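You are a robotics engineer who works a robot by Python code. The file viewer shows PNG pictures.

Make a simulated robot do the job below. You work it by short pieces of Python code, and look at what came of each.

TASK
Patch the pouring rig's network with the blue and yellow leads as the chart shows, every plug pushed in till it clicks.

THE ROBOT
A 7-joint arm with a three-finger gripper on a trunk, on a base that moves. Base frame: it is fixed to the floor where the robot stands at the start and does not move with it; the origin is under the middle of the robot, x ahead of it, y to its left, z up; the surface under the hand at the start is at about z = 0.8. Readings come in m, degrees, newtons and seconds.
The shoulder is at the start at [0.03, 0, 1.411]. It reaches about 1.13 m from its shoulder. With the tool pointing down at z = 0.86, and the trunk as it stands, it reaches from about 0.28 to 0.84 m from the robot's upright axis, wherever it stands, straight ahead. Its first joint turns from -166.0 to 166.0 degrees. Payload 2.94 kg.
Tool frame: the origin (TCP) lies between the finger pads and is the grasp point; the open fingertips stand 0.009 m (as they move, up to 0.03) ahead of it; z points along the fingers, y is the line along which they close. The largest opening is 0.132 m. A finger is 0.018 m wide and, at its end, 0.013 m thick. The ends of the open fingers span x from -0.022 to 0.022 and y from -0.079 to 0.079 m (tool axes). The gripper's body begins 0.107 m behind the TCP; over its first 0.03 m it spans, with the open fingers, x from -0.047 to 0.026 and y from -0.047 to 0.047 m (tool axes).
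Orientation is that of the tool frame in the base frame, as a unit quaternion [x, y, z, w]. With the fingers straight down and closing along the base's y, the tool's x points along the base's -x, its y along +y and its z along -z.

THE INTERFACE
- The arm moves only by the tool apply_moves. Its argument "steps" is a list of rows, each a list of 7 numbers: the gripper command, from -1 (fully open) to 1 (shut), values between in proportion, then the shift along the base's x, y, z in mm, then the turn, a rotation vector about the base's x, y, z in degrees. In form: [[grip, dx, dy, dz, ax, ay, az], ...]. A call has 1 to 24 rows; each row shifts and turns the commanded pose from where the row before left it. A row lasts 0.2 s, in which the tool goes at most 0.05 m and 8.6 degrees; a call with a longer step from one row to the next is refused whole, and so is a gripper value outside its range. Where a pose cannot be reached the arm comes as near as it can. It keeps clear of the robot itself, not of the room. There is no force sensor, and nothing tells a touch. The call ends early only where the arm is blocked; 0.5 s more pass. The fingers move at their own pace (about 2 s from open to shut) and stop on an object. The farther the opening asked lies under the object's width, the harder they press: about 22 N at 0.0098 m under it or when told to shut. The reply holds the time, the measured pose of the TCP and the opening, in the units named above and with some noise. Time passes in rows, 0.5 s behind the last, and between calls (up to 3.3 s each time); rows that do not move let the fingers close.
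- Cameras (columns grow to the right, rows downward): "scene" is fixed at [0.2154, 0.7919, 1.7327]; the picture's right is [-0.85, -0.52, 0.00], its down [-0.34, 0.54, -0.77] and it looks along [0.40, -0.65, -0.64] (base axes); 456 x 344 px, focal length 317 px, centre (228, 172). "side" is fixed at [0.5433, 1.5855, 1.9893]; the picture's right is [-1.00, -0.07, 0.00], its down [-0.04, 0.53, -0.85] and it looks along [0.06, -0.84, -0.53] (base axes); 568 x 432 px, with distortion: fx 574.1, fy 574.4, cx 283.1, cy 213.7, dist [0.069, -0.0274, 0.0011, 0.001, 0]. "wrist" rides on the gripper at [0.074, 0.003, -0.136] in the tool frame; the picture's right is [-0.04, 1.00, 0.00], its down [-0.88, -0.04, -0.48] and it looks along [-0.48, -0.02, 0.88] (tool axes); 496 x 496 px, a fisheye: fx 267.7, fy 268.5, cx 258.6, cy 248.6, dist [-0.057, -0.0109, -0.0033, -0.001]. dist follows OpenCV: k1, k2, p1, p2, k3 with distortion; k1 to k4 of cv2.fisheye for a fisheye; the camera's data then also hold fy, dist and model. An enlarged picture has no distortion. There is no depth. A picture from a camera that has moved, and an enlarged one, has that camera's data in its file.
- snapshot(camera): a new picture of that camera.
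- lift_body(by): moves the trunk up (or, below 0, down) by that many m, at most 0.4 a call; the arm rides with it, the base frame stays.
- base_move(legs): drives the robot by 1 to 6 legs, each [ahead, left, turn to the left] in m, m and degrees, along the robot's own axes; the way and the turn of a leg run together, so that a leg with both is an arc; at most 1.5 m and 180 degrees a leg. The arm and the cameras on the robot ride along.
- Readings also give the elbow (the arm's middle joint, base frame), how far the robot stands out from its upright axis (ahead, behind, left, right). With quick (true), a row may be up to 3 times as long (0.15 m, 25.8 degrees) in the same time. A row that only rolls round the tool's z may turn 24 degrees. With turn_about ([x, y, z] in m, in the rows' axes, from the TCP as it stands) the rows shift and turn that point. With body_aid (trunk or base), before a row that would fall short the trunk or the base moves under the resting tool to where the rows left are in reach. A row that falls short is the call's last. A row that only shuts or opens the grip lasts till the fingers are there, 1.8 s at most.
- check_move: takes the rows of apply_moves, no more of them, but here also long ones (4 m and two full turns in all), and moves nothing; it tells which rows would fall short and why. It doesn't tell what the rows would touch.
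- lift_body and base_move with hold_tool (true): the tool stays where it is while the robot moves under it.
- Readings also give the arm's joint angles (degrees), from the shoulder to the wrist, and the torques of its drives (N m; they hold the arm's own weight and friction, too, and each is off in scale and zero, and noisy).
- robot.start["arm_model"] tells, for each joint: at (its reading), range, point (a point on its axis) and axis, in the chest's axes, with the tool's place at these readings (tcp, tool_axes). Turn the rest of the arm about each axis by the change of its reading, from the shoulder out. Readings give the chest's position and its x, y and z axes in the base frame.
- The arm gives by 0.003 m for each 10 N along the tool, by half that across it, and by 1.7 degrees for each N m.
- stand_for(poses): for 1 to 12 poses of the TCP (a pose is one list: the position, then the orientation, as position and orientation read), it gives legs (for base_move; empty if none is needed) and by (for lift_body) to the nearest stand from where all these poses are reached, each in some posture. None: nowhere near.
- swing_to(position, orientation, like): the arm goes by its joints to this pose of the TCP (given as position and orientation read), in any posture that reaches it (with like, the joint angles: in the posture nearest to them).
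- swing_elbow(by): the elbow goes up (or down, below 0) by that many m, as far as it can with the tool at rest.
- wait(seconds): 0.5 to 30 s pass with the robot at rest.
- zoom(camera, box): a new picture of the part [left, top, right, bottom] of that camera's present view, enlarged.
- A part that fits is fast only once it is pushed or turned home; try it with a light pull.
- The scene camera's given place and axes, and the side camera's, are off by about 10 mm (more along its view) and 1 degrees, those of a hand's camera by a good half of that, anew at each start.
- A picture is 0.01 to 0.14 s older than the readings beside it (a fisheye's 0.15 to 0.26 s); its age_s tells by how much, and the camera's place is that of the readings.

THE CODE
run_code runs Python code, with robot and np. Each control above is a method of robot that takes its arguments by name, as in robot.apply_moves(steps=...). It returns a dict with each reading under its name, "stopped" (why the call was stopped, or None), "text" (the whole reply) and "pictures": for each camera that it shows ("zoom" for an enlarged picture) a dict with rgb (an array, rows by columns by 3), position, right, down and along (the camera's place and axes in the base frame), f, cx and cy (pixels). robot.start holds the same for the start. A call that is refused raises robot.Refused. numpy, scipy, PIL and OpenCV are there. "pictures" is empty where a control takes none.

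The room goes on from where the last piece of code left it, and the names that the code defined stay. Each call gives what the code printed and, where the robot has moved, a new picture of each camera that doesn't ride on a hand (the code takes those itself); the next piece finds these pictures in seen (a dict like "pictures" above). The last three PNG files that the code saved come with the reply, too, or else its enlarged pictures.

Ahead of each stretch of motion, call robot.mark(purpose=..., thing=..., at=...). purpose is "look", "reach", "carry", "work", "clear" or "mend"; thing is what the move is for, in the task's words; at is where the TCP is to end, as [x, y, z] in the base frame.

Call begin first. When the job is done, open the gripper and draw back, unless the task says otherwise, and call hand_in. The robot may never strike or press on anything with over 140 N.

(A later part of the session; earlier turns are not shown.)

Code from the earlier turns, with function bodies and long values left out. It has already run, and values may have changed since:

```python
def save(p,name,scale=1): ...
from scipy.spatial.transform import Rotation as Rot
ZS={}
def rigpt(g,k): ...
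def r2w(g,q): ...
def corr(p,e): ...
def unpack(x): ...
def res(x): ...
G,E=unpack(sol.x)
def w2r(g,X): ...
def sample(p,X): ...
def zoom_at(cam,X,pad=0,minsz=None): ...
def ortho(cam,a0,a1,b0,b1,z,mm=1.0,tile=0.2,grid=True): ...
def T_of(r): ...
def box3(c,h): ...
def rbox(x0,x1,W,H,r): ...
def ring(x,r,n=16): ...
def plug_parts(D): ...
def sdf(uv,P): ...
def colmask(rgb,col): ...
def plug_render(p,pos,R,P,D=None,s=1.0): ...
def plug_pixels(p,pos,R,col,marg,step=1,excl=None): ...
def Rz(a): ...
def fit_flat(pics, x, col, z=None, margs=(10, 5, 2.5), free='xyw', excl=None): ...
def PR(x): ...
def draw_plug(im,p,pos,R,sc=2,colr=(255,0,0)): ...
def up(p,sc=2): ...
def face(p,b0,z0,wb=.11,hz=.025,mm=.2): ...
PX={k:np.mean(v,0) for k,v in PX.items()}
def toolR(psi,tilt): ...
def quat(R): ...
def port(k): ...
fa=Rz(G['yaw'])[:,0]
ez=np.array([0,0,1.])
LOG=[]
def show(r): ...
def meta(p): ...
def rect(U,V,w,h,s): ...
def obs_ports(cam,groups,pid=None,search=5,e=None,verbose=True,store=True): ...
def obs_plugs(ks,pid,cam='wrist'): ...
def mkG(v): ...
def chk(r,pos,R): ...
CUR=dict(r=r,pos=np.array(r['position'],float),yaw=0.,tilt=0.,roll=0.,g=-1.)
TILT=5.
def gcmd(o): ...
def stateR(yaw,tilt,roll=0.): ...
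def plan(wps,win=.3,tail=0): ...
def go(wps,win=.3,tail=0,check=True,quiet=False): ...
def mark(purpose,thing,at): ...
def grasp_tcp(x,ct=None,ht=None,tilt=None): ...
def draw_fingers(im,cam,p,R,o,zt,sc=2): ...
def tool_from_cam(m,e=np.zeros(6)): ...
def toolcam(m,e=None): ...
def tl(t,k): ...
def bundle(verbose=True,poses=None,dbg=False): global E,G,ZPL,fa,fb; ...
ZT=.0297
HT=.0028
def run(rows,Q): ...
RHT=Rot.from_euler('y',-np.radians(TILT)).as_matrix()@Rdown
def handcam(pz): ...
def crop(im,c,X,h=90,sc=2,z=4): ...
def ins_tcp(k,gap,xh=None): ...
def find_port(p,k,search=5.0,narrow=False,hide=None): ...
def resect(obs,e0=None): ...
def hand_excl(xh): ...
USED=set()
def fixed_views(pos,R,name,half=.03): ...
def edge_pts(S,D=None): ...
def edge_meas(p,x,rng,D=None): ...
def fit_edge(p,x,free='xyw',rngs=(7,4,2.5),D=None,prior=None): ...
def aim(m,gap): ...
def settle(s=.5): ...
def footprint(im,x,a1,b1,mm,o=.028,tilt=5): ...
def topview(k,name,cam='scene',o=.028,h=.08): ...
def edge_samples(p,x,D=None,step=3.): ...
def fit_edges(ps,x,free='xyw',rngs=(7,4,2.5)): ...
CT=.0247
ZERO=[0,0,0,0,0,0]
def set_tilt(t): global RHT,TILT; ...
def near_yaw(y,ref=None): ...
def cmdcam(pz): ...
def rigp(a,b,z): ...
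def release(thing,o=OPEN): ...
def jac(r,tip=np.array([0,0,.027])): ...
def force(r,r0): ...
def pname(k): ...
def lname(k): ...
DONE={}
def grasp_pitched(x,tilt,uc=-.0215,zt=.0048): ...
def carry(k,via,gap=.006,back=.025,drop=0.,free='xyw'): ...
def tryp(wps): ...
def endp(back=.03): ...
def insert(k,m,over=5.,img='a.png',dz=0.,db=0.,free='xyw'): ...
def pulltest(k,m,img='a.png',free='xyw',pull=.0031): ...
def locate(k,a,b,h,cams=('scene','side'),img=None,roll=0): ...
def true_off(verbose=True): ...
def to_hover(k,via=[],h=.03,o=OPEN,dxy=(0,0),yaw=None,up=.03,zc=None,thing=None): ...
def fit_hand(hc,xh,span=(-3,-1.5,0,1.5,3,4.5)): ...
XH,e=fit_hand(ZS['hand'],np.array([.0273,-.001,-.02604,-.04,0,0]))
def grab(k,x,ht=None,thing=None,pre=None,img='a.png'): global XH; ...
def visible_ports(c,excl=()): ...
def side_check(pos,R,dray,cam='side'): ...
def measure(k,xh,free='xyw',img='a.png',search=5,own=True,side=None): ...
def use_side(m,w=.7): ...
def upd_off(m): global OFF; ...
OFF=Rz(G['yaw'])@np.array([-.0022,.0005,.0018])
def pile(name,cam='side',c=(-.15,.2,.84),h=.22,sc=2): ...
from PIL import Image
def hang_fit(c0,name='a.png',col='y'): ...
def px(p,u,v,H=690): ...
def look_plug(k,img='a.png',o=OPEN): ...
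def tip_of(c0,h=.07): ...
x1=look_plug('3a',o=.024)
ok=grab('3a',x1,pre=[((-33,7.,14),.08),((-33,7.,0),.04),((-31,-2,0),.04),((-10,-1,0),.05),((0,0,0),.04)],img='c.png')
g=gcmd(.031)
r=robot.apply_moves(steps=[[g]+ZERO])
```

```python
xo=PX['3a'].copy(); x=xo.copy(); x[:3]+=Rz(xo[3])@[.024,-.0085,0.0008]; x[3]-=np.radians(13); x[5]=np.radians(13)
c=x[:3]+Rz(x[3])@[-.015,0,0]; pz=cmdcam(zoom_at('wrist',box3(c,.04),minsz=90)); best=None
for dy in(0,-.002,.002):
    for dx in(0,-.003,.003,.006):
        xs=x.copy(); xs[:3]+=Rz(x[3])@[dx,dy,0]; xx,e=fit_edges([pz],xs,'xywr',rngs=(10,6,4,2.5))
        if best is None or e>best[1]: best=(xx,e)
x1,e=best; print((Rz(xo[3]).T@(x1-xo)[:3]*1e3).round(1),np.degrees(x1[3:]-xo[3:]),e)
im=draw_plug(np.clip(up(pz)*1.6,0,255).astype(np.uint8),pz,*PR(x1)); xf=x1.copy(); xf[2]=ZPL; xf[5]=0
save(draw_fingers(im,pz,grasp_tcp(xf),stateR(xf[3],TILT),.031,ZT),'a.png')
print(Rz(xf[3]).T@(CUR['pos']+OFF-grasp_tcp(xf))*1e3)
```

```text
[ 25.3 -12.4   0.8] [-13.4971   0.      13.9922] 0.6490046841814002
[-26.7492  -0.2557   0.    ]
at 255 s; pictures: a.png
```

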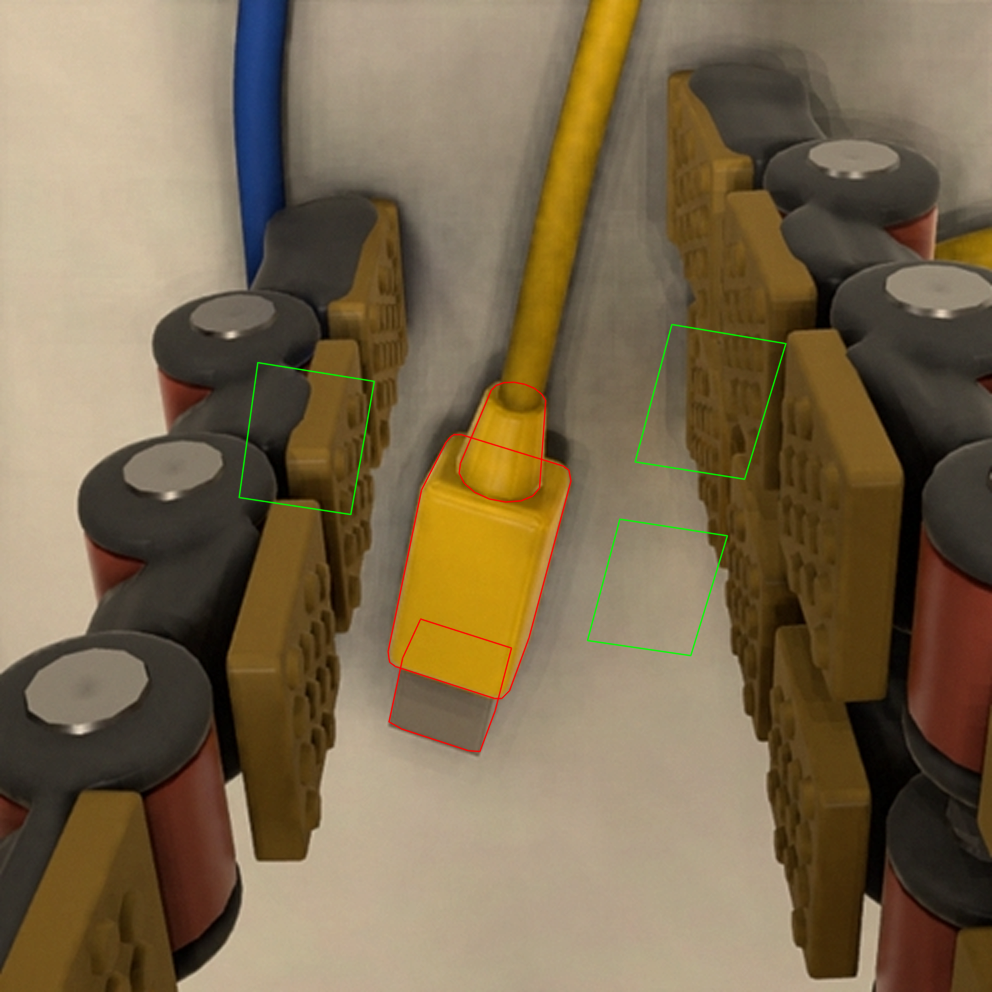

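```python
gc=grasp_tcp(xf)-OFF; mark('mend','yellow lead: grip its plug anew',gc+OFF)
go([dict(pos=gc-Rz(xf[3])@[.016,0,0],yaw=near_yaw(xf[3],CUR['yaw']),T=.4),dict(pos=gc,v=.045)],win=.1); settle()
c=x1[:3]+Rz(x1[3])@[-.015,0,0]; pz=cmdcam(zoom_at('wrist',box3(c,.04),minsz=90)); best=None
for dy in(0,-.002,.002):
    for dx in(0,-.003,.003,.006):
        xs=x1.copy(); xs[:3]+=Rz(x1[3])@[dx,dy,0]; xx,e=fit_edges([pz],xs,'xywr',rngs=(10,6,4,2.5))
        if best is None or e>best[1]: best=(xx,e)
x2,e=best; print((Rz(x1[3]).T@(x2-x1)[:3]*1e3).round(1),np.degrees(x2[3:]-x1[3:]),e)
save(draw_plug(np.clip(up(pz)*1.6,0,255).astype(np.uint8),pz,*PR(x2)),'a.png')
```

```text
[5 rows] t=256.3 rig=[-0.3222 -0.1572  0.8304] meas-cmd(a,b,z)=[-4.6 -0.6  1.4] rot=[ 0.21 -0.09  0.35] open=0.0309 j=[42.5, 12.8, 65.9, 87.3, -19.3, 14.6, 108.6] tq=[-0.78, -19.53, -24.51, -5.9, -0.17, 0.43, -0.02]
[ 1.2 -1.5  0. ] [-0.9829  0.     -0.4775] 0.7495160137847997
at 257 s; pictures: scene, side, a.png
```

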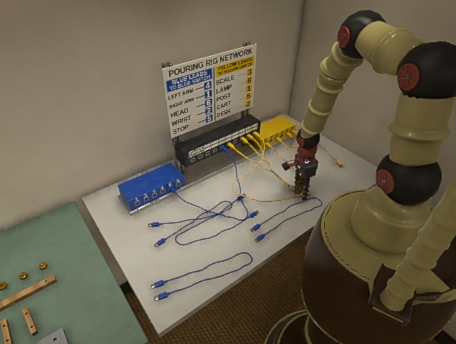

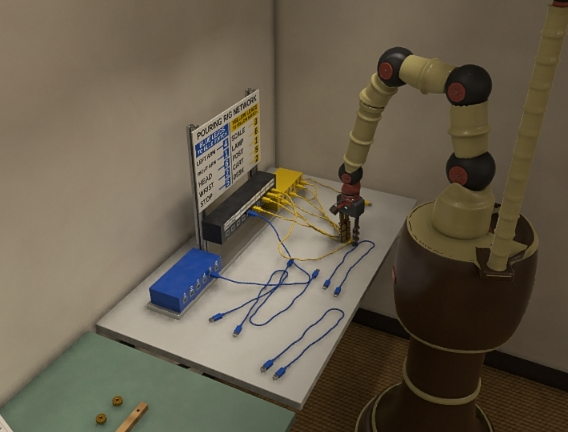

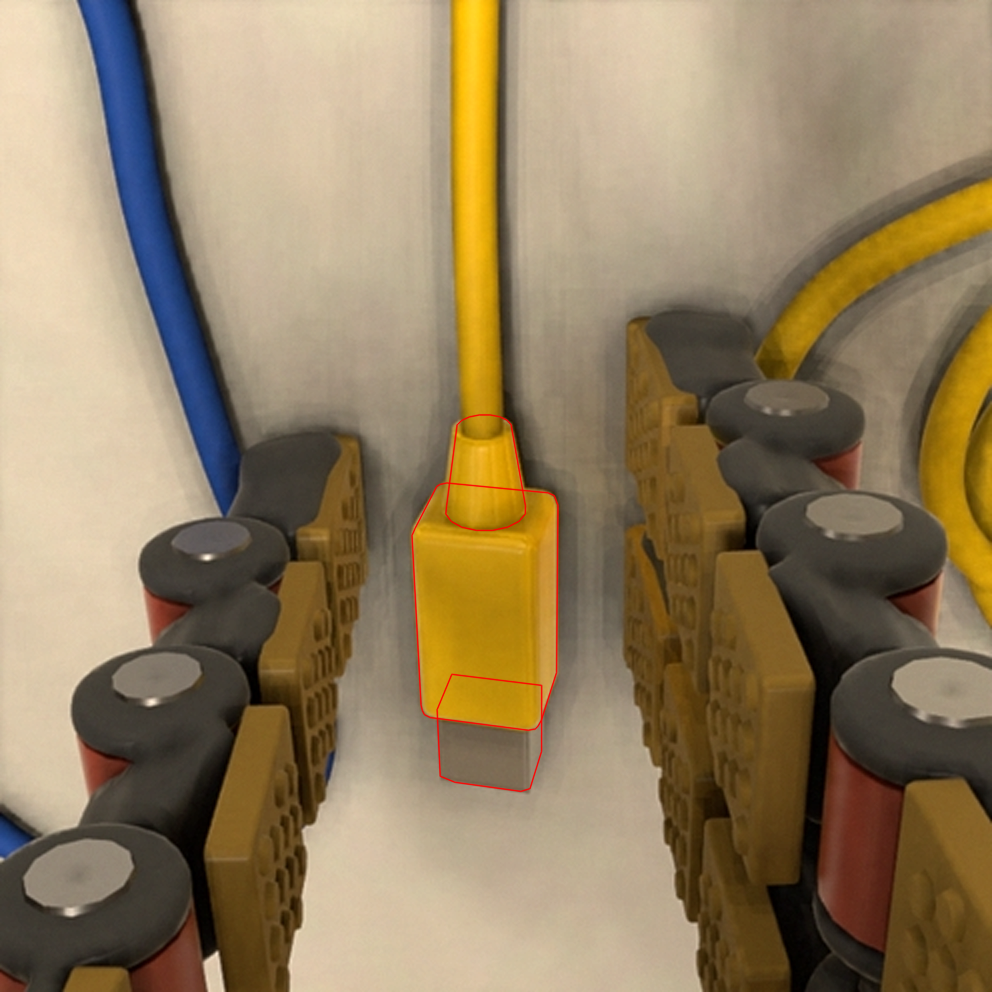

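```python
xf=x2.copy(); xf[2]=ZPL; xf[5]=0
ok=grab('3a',xf,pre=[((0,0,0),.02)],img='c.png'); print(ok,XH,CUR['r']['opening'])
xx,e=fit_edges([ZS['hand']],XH,'xyzwpr',rngs=(6,4,2.5)); print(xx[:3]*1e3,np.degrees(xx[3:]),e)
fixed_views(xf[:3],PR(xf)[1],'b.png')
```

```text
[3 rows] t=258.0 rig=[-0.3239 -0.1581  0.8313] meas-cmd=[-5.  -0.8  2.3] open=0.0152 tq=[-0.92, -20.61, -25.94, -6.86, -0.15, 0.26, 0.08] stop=None
start [ 27.29  -0.3  -26.04] fit [ 27.44  -0.55 -26.04] -0.85 0.75 | mono [ 26.69  -0.55 -25.12] 0.75 | +pitch [ 26.84  -0.55 -25.31] -0.7
True [ 0.0271 -0.0005 -0.0256 -0.0144  0.      0.    ] 0.0152
[ 26.7429  -0.4236 -25.1957] [-0.7251 -0.5624  1.587 ] 0.7393926957276613
at 258 s; pictures: scene, side, c.png, b.png
```

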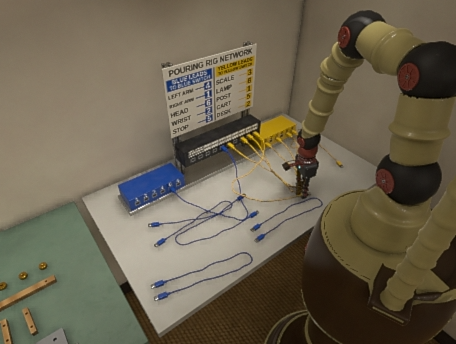

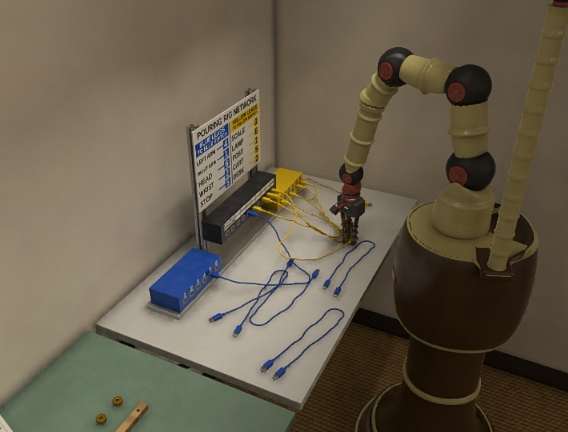

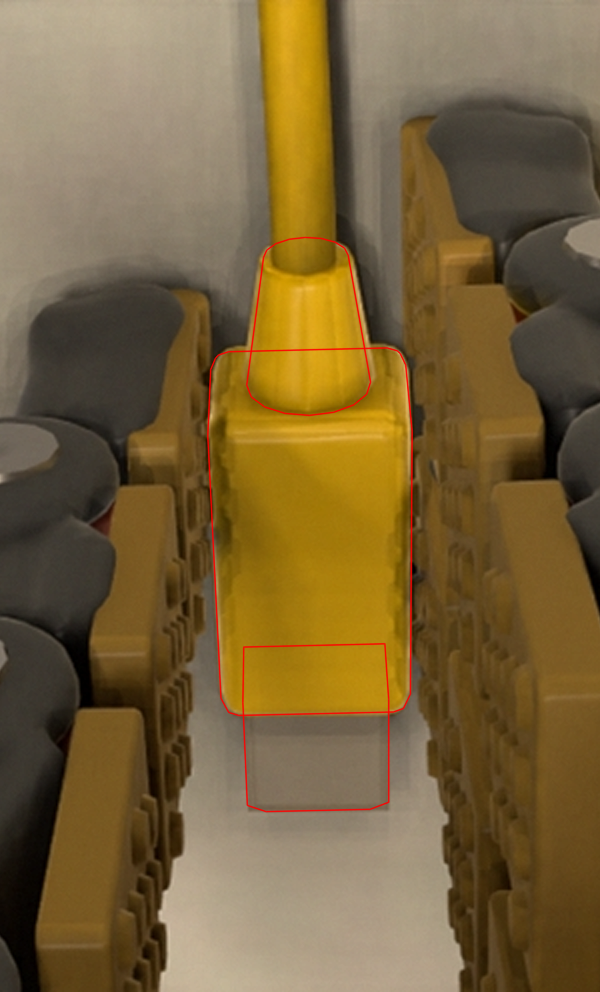

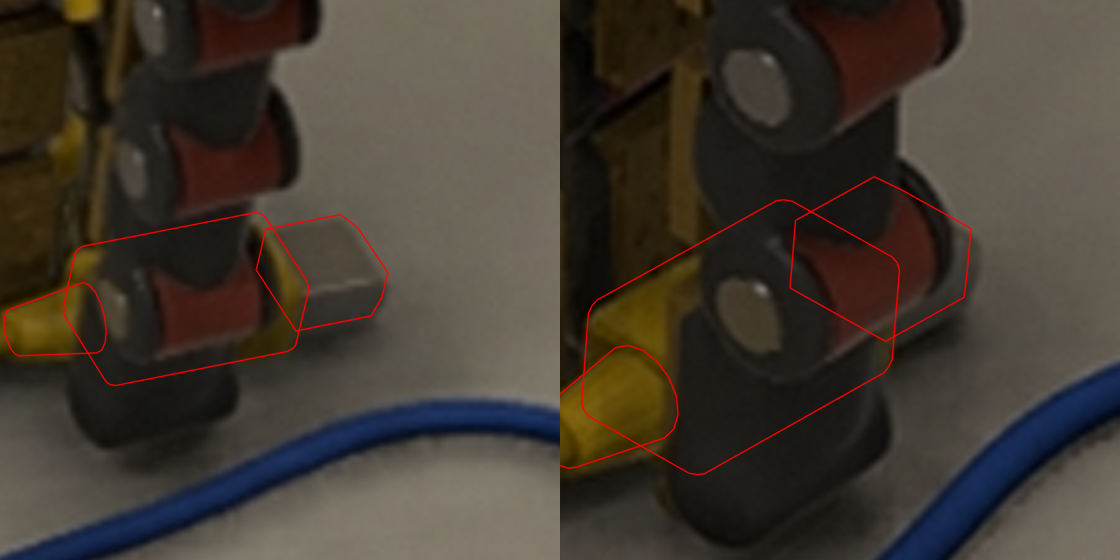

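```python
q=w2r(G,CUR['pos']); Y=G['yaw']
m=carry('Y2',[dict(pos=rigp(q[0],q[1],q[2]+.035),v=.1),dict(pos=rigp(-.30,-.28,.93),yaw=Y-np.radians(65),v=.2),dict(pos=rigp(-.15,-.285,.93),yaw='end',v=.2)],back=.018,drop=.01)
save(ortho('scene',-.5,.1,-.6,.6,0.805),'c.png')
```

```text
[23 rows] t=263.0 rig=[-0.0456 -0.277   0.8754] meas-cmd(a,b,z)=[-3.1 -1.3  3.4] rot=[ 0.01 -0.12 -0.03] open=0.0152 j=[46.2, 46.1, 32.8, 59.4, 3.8, 36.8, -28.3] tq=[-0.57, -33.05, -33.73, -12.63, 0.09, -0.06, 0.02]
Y2: ports ['Y4', 'Y2'] res 0.3 own [-0.64 -0.13] q0.41 | in hand [ 26.99  -0.65 -25.58] [-1.6  0.   0. ] e0.49
  nose-port(a,b,z) [-6.38 -0.68  0.92] ypr [-0.91 -0.14  0.05] true-cmd [-3.7 -0.7  2.9]
  side view: along the ray -0.2 mm (contrast 1.24) -> [-0.13  0.    0.15]
at 264 s; pictures: scene, side, b.png, a.png, c.png
```

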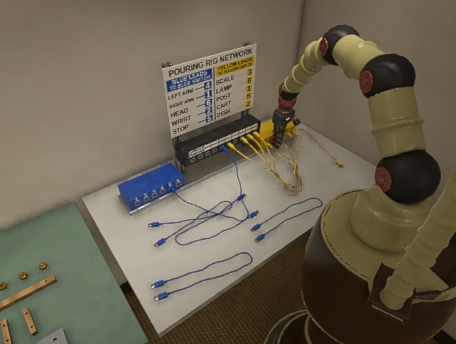

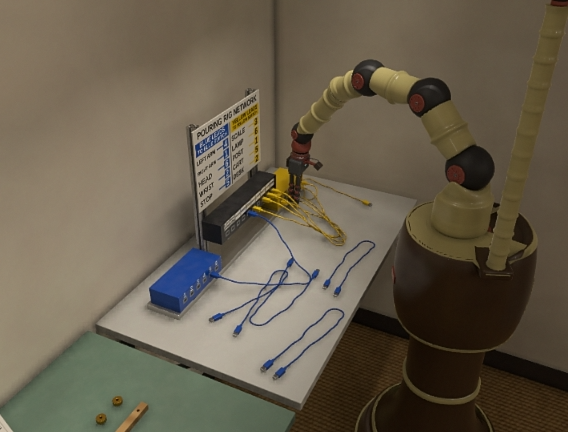

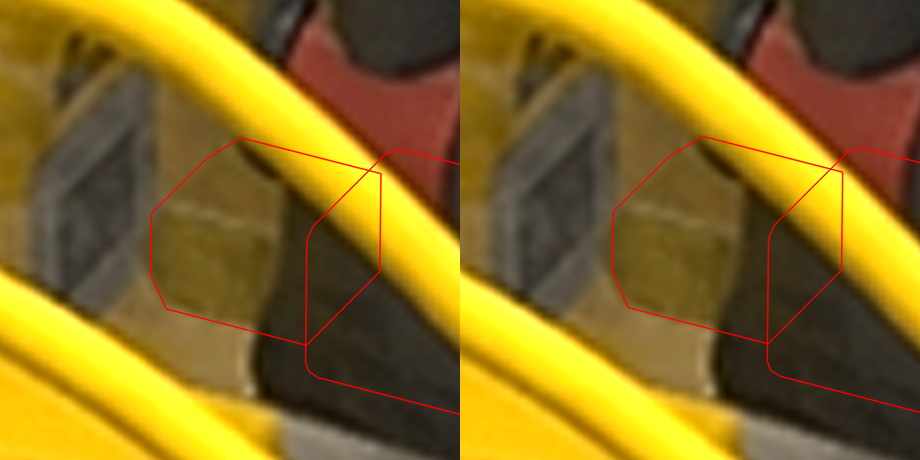

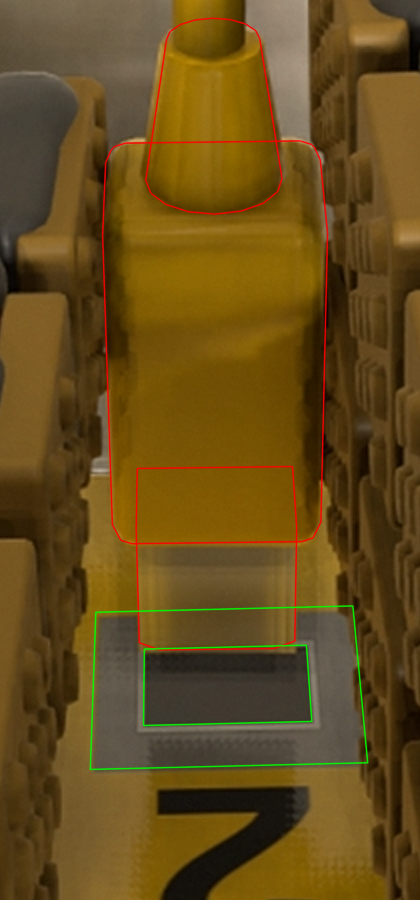

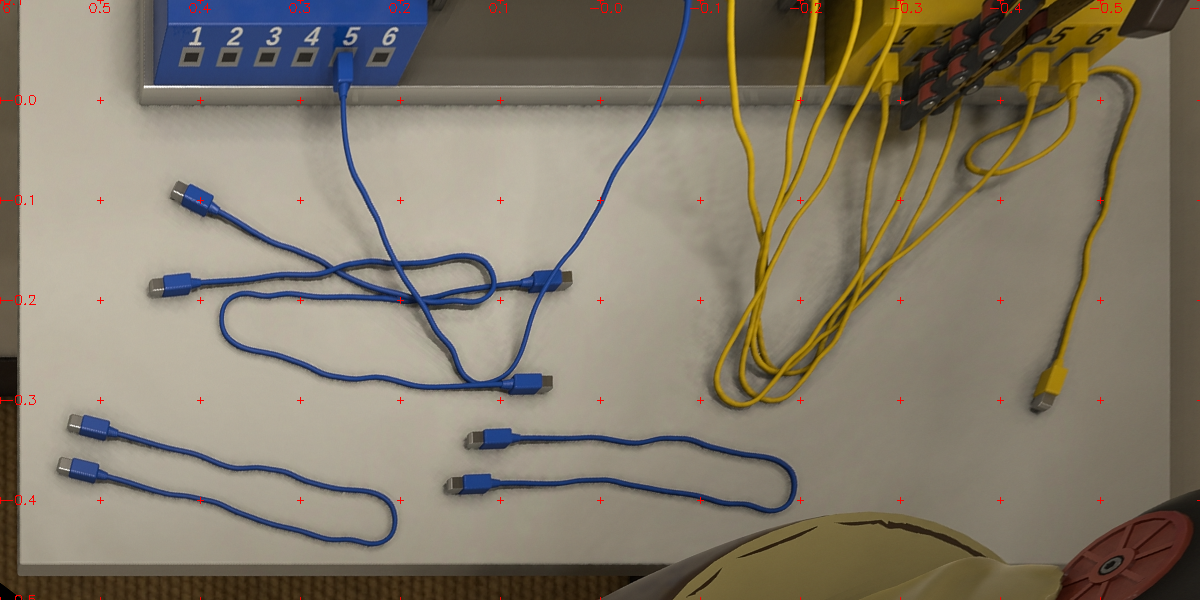

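```python
use_side(m,.7); m2=insert('Y2',m); upd_off(m); print(USED)
im=locate('10b',-.296,-.445,160,img='b.png')
pile('c.png','side',c=(-.12,-.42,.83),h=.14)
```

```text
entering [ 4.  -0.1 -0.8]
home [10.8 -0.1 -3.7]
Y2: ports ['Y4'] res 0.0 own [0. 0.] q9.00 | in hand [ 27.05  -0.74 -25.47] [-1.7  0.   0. ] e0.46
  nose-port(a,b,z) [11.81 -0.62 -1.59] ypr [ 0.08 -0.2   0.14] true-cmd [-0.6 -1.4  1.2]
pull [-8.9  0.7  3.7] held back 3.12 mm, depth by hand 11.56 CHECK
{'B5', 'P9', 'P6', 'P5', 'P10', 'Y5', 'Y1', 'Y3', 'P8', 'Y6'}
10b [-0.2961 -0.4448  0.805 ] hd 160.1 col 0.13 edge 0.74 | free dz -0.7 p -1.6 r 0.8 e 0.83
at 267 s; pictures: scene, side, a.png, b.png, c.png
```

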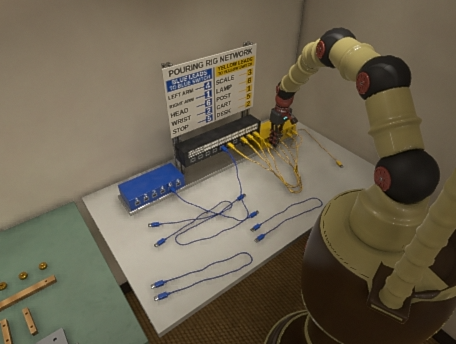

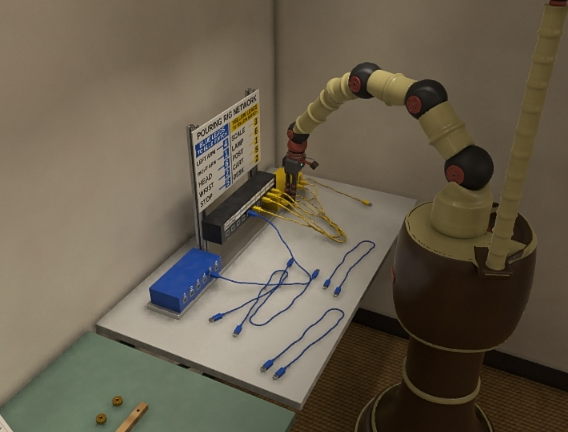

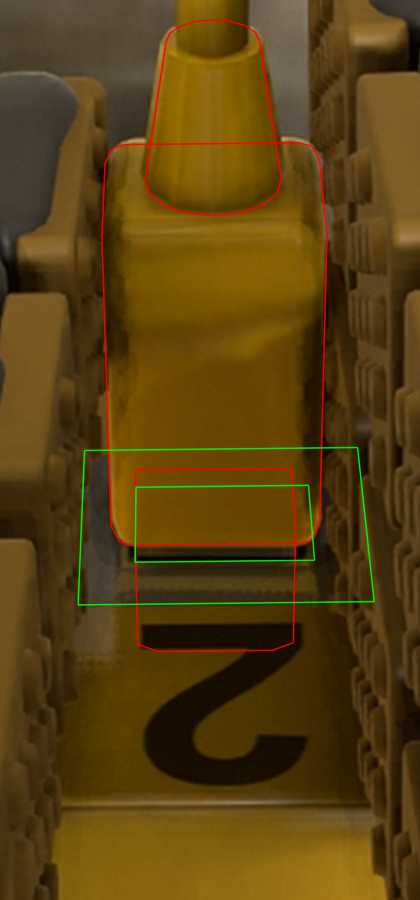

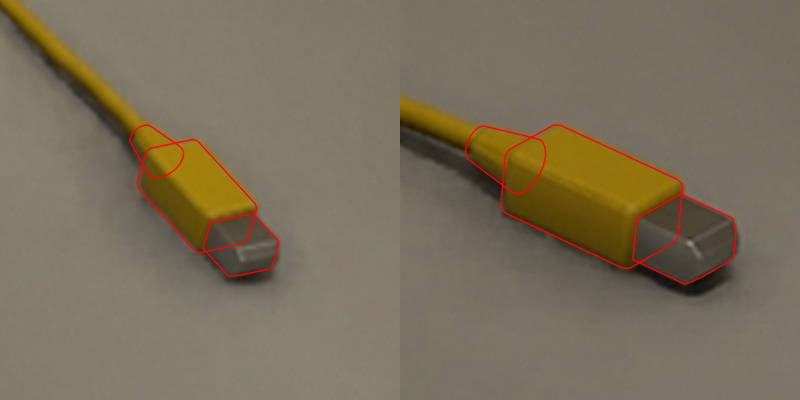

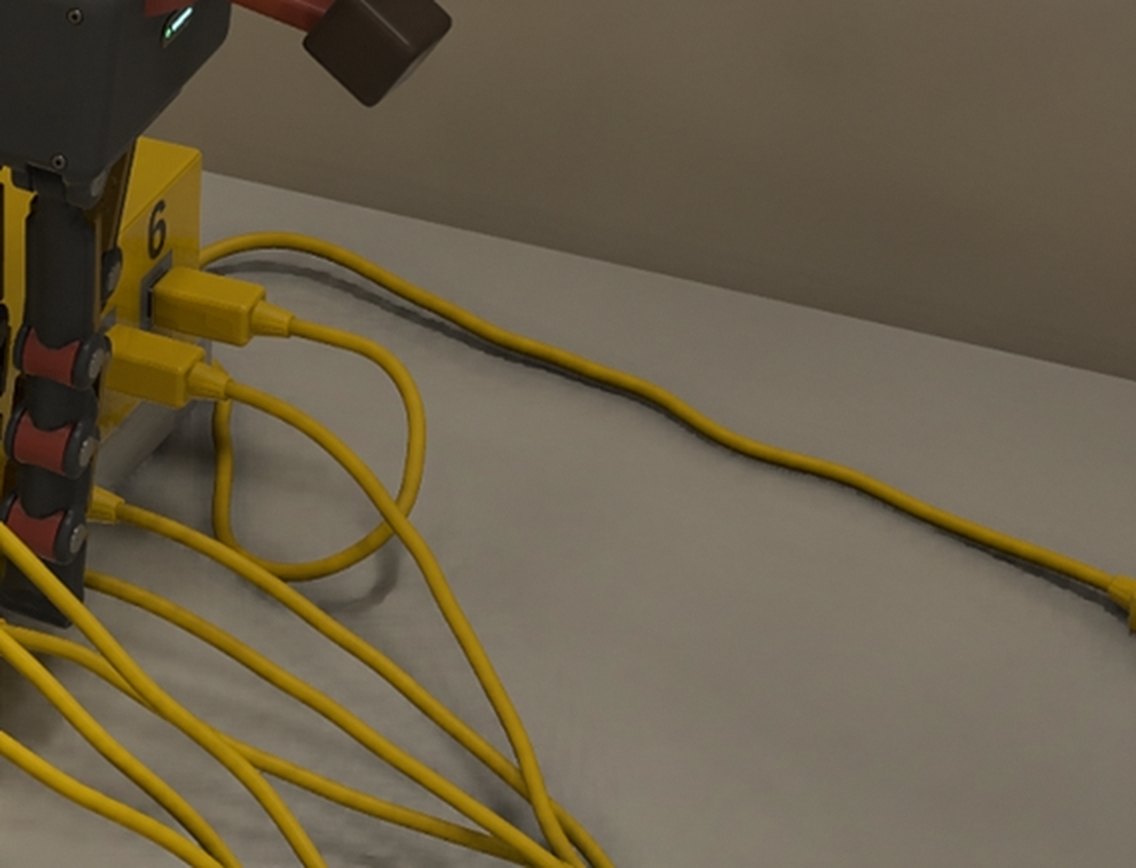

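```python
print(w2r(G,CUR['pos']),w2r(G,m['t']),w2r(G,m2['tp']),w2r(G,port('Y2')),w2r(G,T_of(CUR['r'])[0]), m['x'], DONE)
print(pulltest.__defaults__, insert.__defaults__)
for r in LOG[-5:]: print(r['clock'],w2r(G,T_of(r)[0]).round(4),r['joint torques'])
save(robot.zoom(camera='wrist',box=[215,225,305,315])['pictures']['zoom'],'a.png',2)
save(zoom_at('side',box3(port('Y2'),.03),minsz=70),'b.png',2)
save(zoom_at('scene',box3(port('Y2'),.03),minsz=60),'c.png',2)
```

```text
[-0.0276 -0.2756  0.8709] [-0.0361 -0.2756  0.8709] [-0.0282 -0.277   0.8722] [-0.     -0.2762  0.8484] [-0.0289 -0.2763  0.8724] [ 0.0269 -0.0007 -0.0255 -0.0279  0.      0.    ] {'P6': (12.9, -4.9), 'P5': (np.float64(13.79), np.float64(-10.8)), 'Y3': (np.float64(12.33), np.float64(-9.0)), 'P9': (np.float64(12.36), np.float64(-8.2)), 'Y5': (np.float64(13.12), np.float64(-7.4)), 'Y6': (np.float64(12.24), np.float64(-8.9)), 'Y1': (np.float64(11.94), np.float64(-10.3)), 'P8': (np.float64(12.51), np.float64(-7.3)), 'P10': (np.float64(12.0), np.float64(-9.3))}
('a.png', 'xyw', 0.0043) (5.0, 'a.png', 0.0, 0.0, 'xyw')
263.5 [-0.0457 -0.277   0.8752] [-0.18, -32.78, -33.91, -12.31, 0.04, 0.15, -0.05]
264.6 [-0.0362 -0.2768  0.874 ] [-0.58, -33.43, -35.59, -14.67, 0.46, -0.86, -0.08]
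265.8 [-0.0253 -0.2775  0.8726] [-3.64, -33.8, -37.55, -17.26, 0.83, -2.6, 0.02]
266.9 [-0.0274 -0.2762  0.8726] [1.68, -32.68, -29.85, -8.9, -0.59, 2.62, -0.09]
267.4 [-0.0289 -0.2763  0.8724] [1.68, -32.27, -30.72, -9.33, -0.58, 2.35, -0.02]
at 267 s; pictures: a.png, b.png, c.png
```

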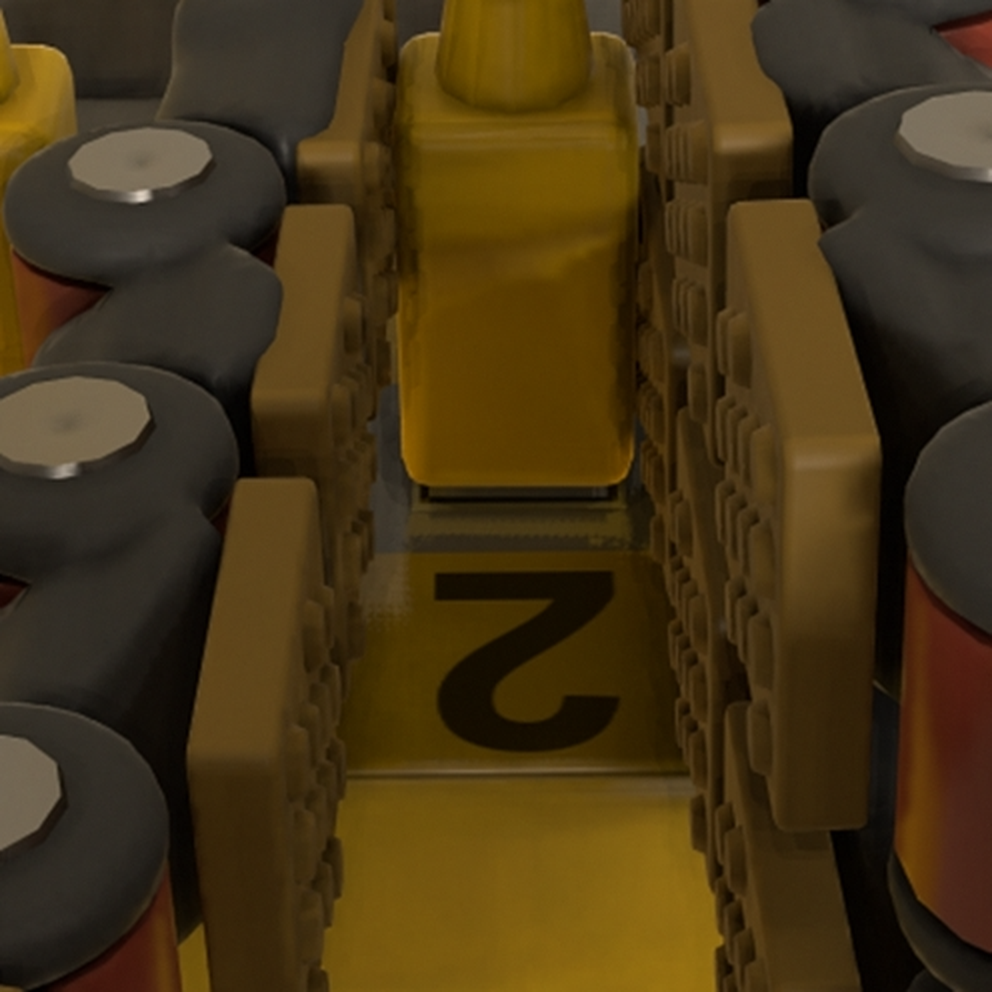

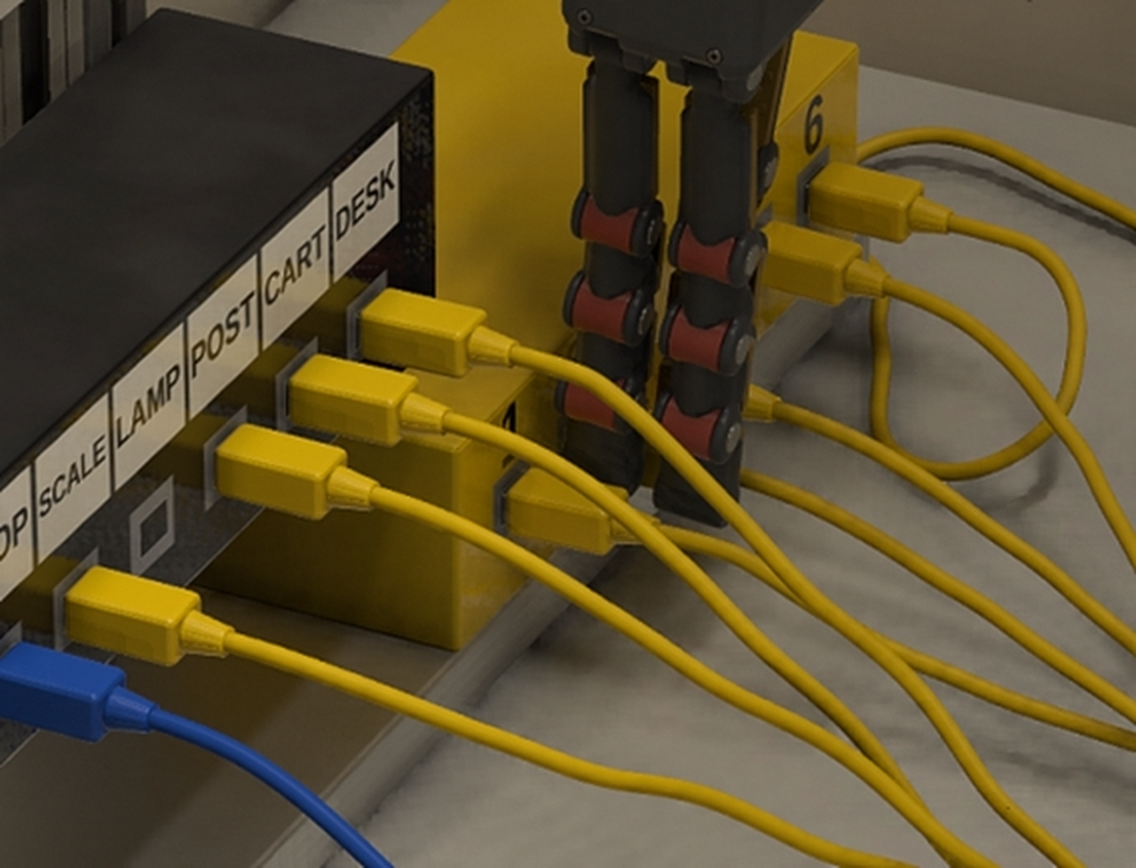

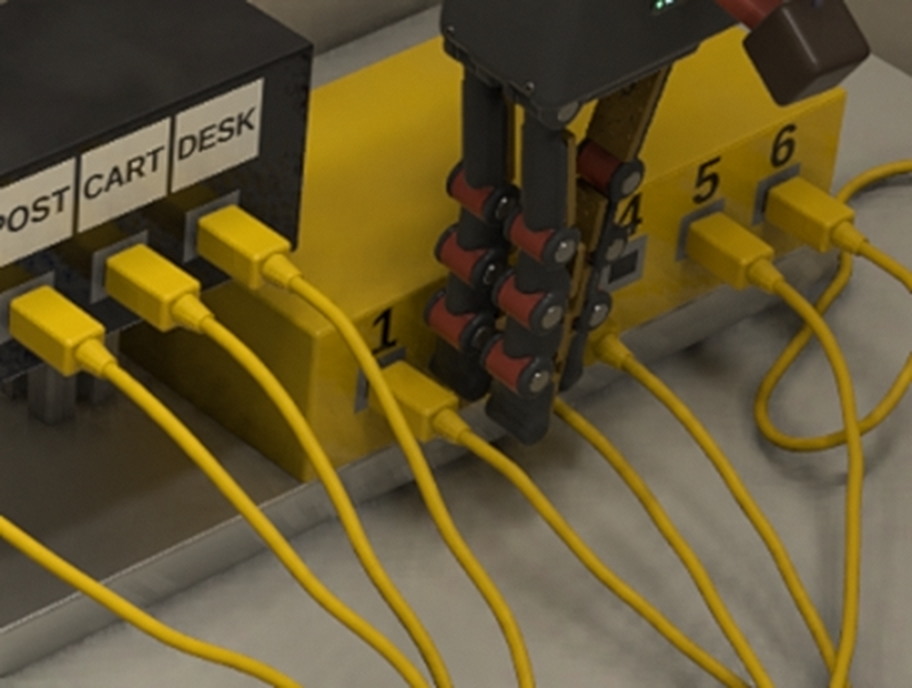

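```python
for i,r in enumerate(LOG):
    p=w2r(G,T_of(r)[0])
    if p[0]>-.05 and r['opening']<.02 and r['clock']>60:
        Rr=Rz(G['yaw']).T@T_of(r)[1]@RHT.T
        print(r['clock'],(p*1e3).round(1),np.degrees(Rot.from_matrix(Rr).as_euler('ZYX')).round(2),r['joint torques'][5])
```

```text
61.7 [ -38.5 -319.7  830.3] [-7.44  0.38  0.01] -0.07
63.2 [ -46.7 -313.   874.1] [1.15 0.14 0.18] 0.09
63.7 [ -46.5 -313.1  874. ] [1.15 0.14 0.18] 0.04
64.7 [ -35.6 -311.   873.1] [0.59 0.61 0.23] -1.01
65.7 [ -25.7 -312.7  872.9] [0.34 1.08 0.27] -4.06
66.6 [ -26.  -312.7  872.5] [0.69 0.37 0.15] 0.59
67.1 [ -26.1 -312.7  872.5] [0.69 0.26 0.17] 1.12
67.3 [ -25.1 -312.3  872.3] [0.56 0.12 0.09] 2.13
67.8 [ -25.6 -312.5  872.3] [0.56 0.03 0.22] 1.98
80.9 [ -47.5 -125.   963.1] [2.53 0.12 0.  ] -0.07
81.4 [ -47.5 -125.2  962.9] [2.53 0.12 0.  ] -0.03
82.5 [ -40.8 -126.6  963.8] [ 2.42  0.23 -0.01] -1.03
83.5 [ -31.7 -127.2  964.5] [2.68 0.86 0.22] -3.99
84.5 [ -31.5 -127.3  965.5] [ 2.65 -0.34  0.07] 1.95
85.0 [ -31.7 -127.5  965.8] [ 2.65 -0.34  0.07] 2.17
97.4 [ -48.5 -384.1  874.6] [ 0.66  0.1  -0.03] 0.1
97.9 [ -48.6 -384.4  874.6] [ 0.66  0.1  -0.03] -0.01
98.9 [ -36.2 -384.6  875. ] [1.15 0.14 0.18] -1.32
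99.8 [ -26.8 -385.2  875.2] [1.29 0.52 0.34] -3.81
100.6 [ -27.3 -385.1  874.8] [ 1.26 -0.11  0.1 ] 1.22
101.1 [ -27.4 -385.1  874.8] [ 1.37 -0.22  0.11] 1.75
120.0 [ -46.6 -420.7  875.4] [0.8  0.01 0.1 ] 0.04
120.5 [ -46.6 -420.2  875.5] [0.8  0.01 0.1 ] 0.08
121.8 [ -35.5 -421.1  872.9] [1.74 0.4  0.34] -1.15
122.8 [ -26.5 -420.5  875. ] [1.63 0.88 0.38] -3.46
123.6 [ -26.9 -420.2  874.6] [1.73 0.01 0.06] 2.32
124.1 [ -28.4 -420.9  874.8] [ 1.73 -0.09  0.19] 2.02
135.3 [-21.6 469.9 829.7] [86.82  4.15  0.27] 0.28
184.0 [ -45.4 -240.4  875.9] [ 0.91 -0.01 -0.02] 0.13
184.5 [ -45.4 -240.4  875.9] [ 0.91 -0.01 -0.02] -0.02
185.6 [ -36.6 -239.6  873.5] [ 1.27  0.33 -0.1 ] -0.79
186.7 [ -26.1 -239.9  873.8] [ 1.27  0.69 -0.04] -2.63
187.5 [ -26.5 -239.8  873.5] [ 1.24 -0.06 -0.26] 3.02
188.0 [ -29.1 -239.1  874.8] [ 1.24 -0.17 -0.24] 2.97
199.1 [-47.5 -89.1 964.7] [ 1.38 -0.01 -0.04] 0.09
199.6 [-46.3 -90.4 963.1] [1.39 0.01 0.07] -0.04
200.8 [-35.8 -90.4 964.3] [0.92 0.12 0.07] -0.99
201.7 [-26.8 -90.3 963.6] [1.04 0.61 0.21] -3.7
202.5 [-27.2 -90.4 963.1] [ 1.03 -0.24  0.02] 1.76
203.0 [-27.3 -90.4 963.1] [ 1.03 -0.33  0.15] 2.13
240.8 [ -47.3 -162.7  962.1] [ 0.55  0.21 -0.05] 0.14
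241.3 [ -47.3 -162.7  962. ] [ 0.55  0.32 -0.07] 0.01
242.4 [ -36.1 -162.2  963.5] [ 0.68  0.55 -0.11] -0.78
243.6 [ -26.9 -162.1  964. ] [0.8  0.93 0.05] -3.21
244.7 [ -28.  -161.3  963.9] [ 0.54 -0.06 -0.23] 2.45
245.2 [ -28.1 -161.9  964.1] [ 0.55 -0.15 -0.1 ] 2.63
263.0 [ -45.6 -277.   875.4] [ 0.8  -0.12  0.01] -0.06
263.5 [ -45.7 -277.   875.2] [ 0.8  -0.12  0.01] 0.15
264.6 [ -36.2 -276.8  874. ] [1.97 0.25 0.12] -0.86
265.8 [ -25.3 -277.5  872.6] [1.85 0.52 0.31] -2.6
266.9 [ -27.4 -276.2  872.6] [ 1.84 -0.35 -0.  ] 2.62
267.4 [ -28.9 -276.3  872.4] [ 1.84 -0.33  0.11] 2.35
at 267 s; pictures: none, as the robot has not moved
```

```python
m['t']=m['t']+ez*.0013; t=m['t']; mark('work','yellow lead in yellow port 2: press home',t+OFF+fa*.0128)
r=go([dict(pos=t+fa*.0125,v=.02),dict(pos=t+fa*(.0128+.0058),v=.022)],win=.1,quiet=True); print('home',force(r,m['r0']).round(1))
m2=pulltest('Y2',m)
```

```text
home [11.1  1.8 -0.7]
Y2: ports ['Y4'] res 0.0 own [0. 0.] q9.00 | in hand [ 27.02  -0.73 -25.47] [-1.8  0.   0. ] e0.51
  nose-port(a,b,z) [11.45 -0.3  -0.15] ypr [-0.04 -0.1   0.22] true-cmd [-0.9 -1.1  1.4]
pull [-9.4  0.7  5.2] held back 2.84 mm, depth by hand 11.27 CHECK
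at 270 s; pictures: scene, side, a.png
```

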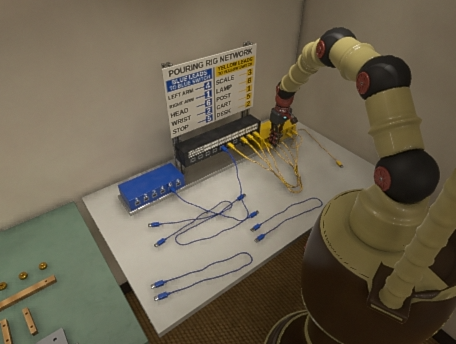

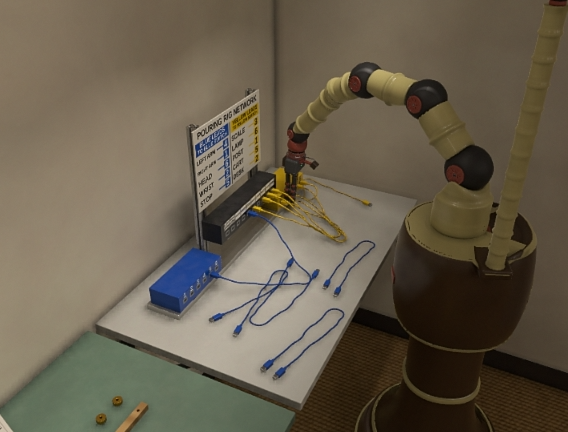

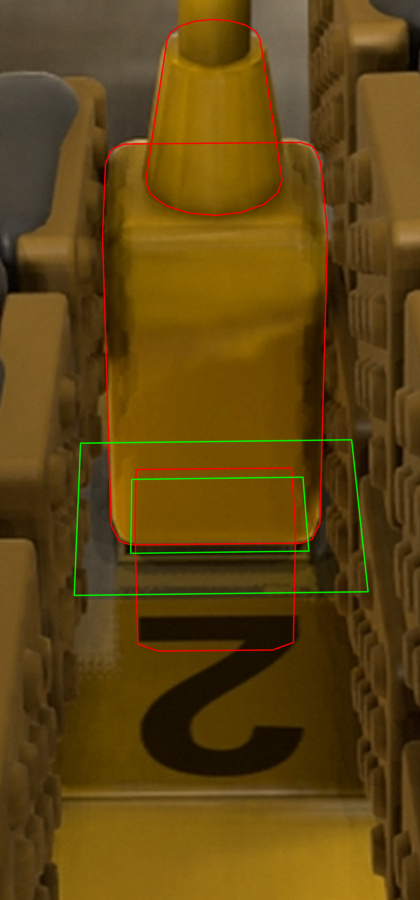

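```python
m2=pulltest('Y2',m,pull=.0062)
```

```text
Y2: ports ['Y4'] res 0.0 own [0. 0.] q9.00 | in hand [ 27.07  -0.74 -25.47] [-1.8  0.   0. ] e0.57
  nose-port(a,b,z) [10.2  -0.25 -0.05] ypr [-0.06 -0.23  0.08] true-cmd [-0.3 -1.   1.5]
pull [-8.9  0.2  4.3] held back 3.38 mm, depth by hand 9.91 CHECK
at 271 s; pictures: scene, side, a.png
```

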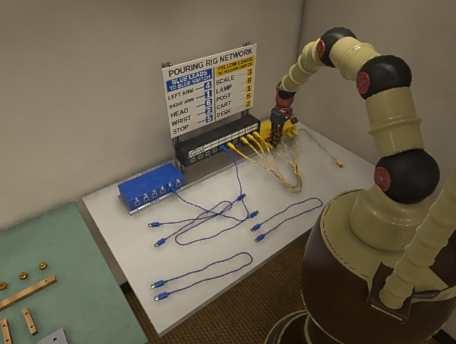

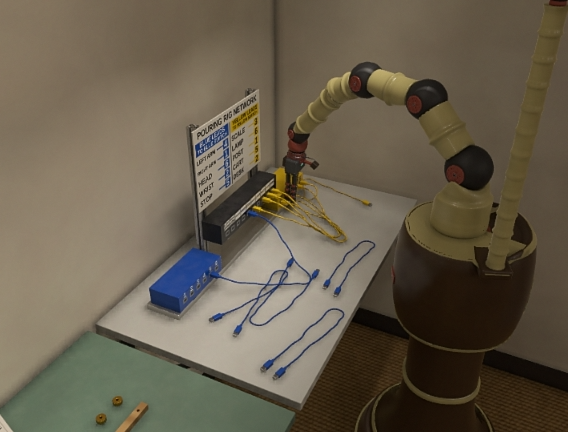

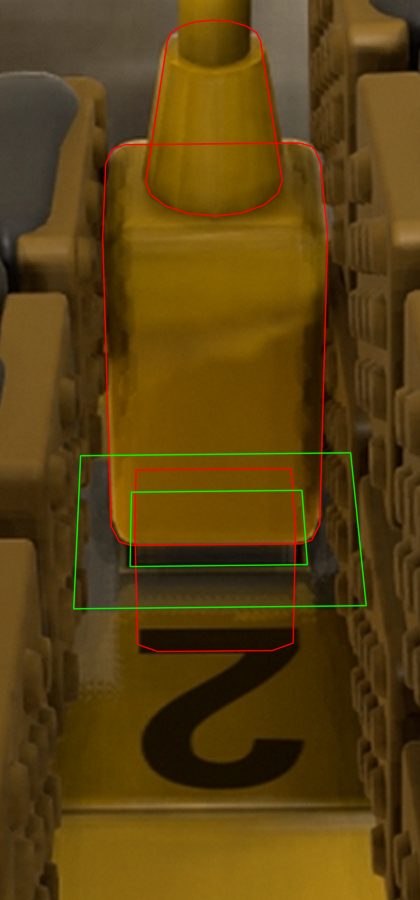

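```python
def probe(k,m,dep,v=.015,img=None):
    t=m['t']; r=go([dict(pos=t+fa*dep*1e-3,v=v)],win=.1,quiet=True); F=force(r,m['r0']); settle(); F2=force(CUR['r'],m['r0'])
    import io,contextlib
    with contextlib.redirect_stdout(io.StringIO()): q=measure(k,m['x'],own=False,img=img)
    print(f"cmd {dep:.1f} F {F.round(1)} {F2.round(1)} j6 {r['joint torques'][5]} {CUR['r']['joint torques'][5]} nose {q['dn'].round(2)} ypr {q['ang'].round(2)} inhand {q['x'][0]*1e3:.2f} open {CUR['r']['opening']}")
    return q
mark('work','yellow lead in yellow port 2: press home',m['t']+OFF+fa*.0128)
ims=[]
for dep in(14.5,17.5,20.5):
    q=probe('Y2',m,dep,img='t.png'); ims.append(np.array(Image.open('t.png')))
import os; os.remove('t.png'); save(np.hstack(ims),'a.png')
```

```text
cmd 14.5 F [10.3  0.2 -1.7] [ 9.7  0.4 -1.4] j6 -2.49 -2.32 nose [10.9  -0.38 -0.46] ypr [0.01 0.42 0.31] inhand 27.04 open 0.0152
cmd 17.5 F [10.4  0.7 -1.7] [10.4  0.7 -2.3] j6 -2.43 -2.42 nose [13.29 -0.2  -0.8 ] ypr [0.12 0.56 0.26] inhand 27.04 open 0.0152
cmd 20.5 F [15.8  0.2 -2.7] [16.3  0.  -2.2] j6 -3.9 -4.07 nose [13.52 -0.01 -1.25] ypr [0.16 1.02 0.37] inhand 27.22 open 0.0152
at 275 s; pictures: scene, side, a.png
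```

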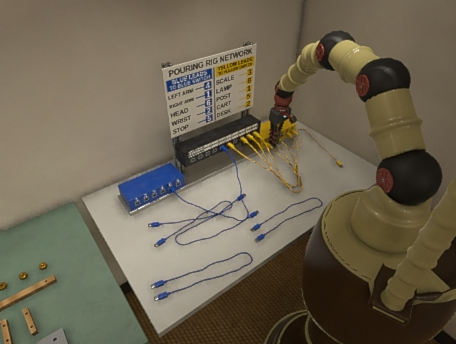

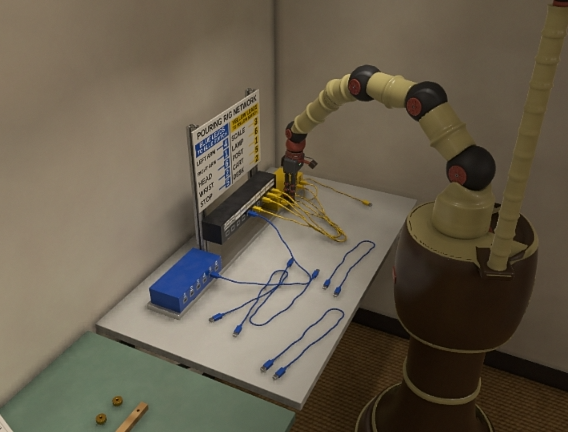

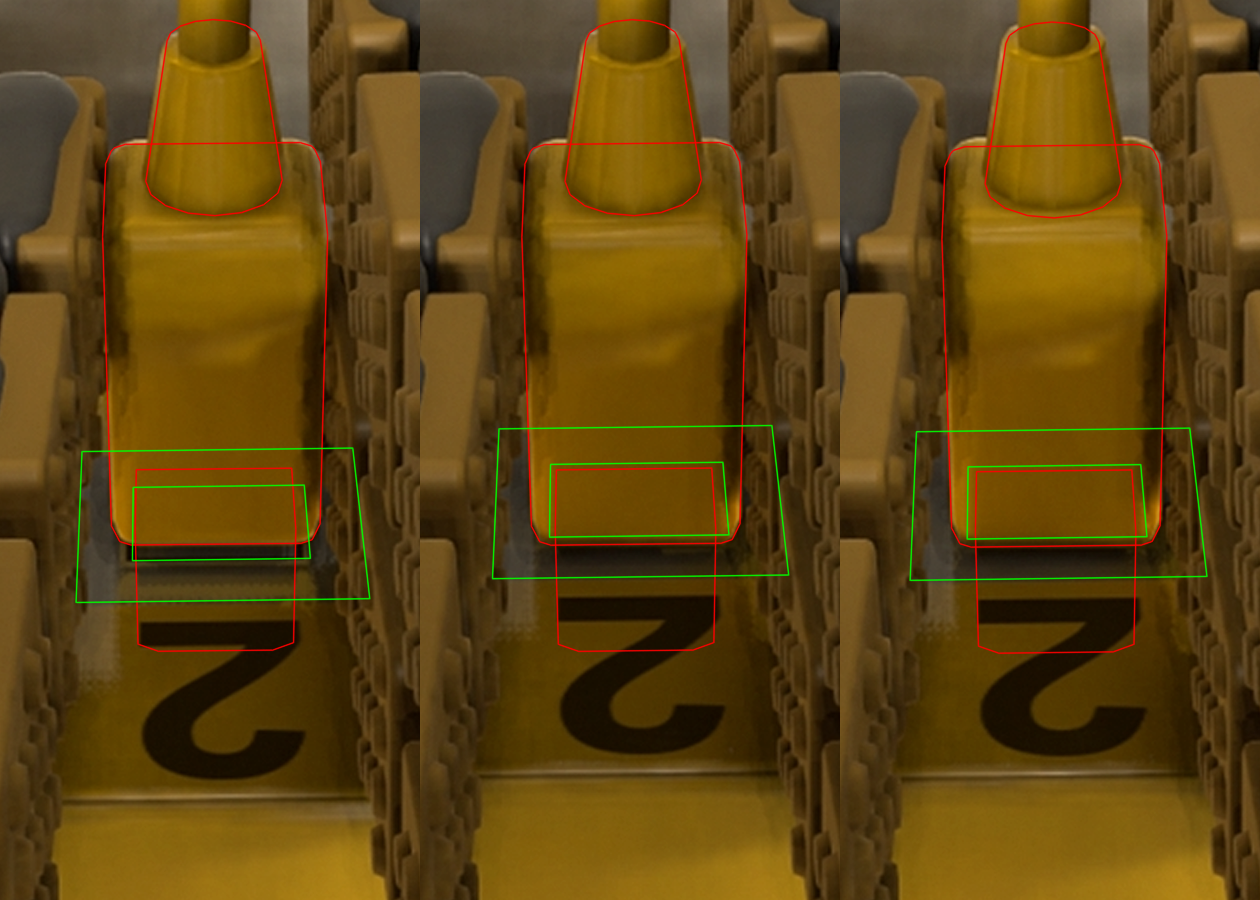

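```python
mark('work','yellow lead in yellow port 2: light pull',m['t']+OFF+fa*.0128)
ims=[]
for dep in(10.,7.5):
    q=probe('Y2',m,dep,v=.02,img='t.png'); ims.append(np.array(Image.open('t.png')))
os.remove('t.png'); save(np.hstack(ims),'a.png')
```

```text
cmd 10.0 F [-7.3 -1.   4.2] [-8.  -1.   4.5] j6 1.87 1.98 nose [13.21 -0.04 -0.93] ypr [ 0.35 -0.07  0.19] inhand 27.08 open 0.0152
cmd 7.5 F [-8.7  0.4  5.2] [-8.1  0.3  4.5] j6 2.34 2.19 nose [11.15 -0.59 -0.92] ypr [ 0.25 -0.17  0.13] inhand 27.00 open 0.0152
at 278 s; pictures: scene, side, a.png
```

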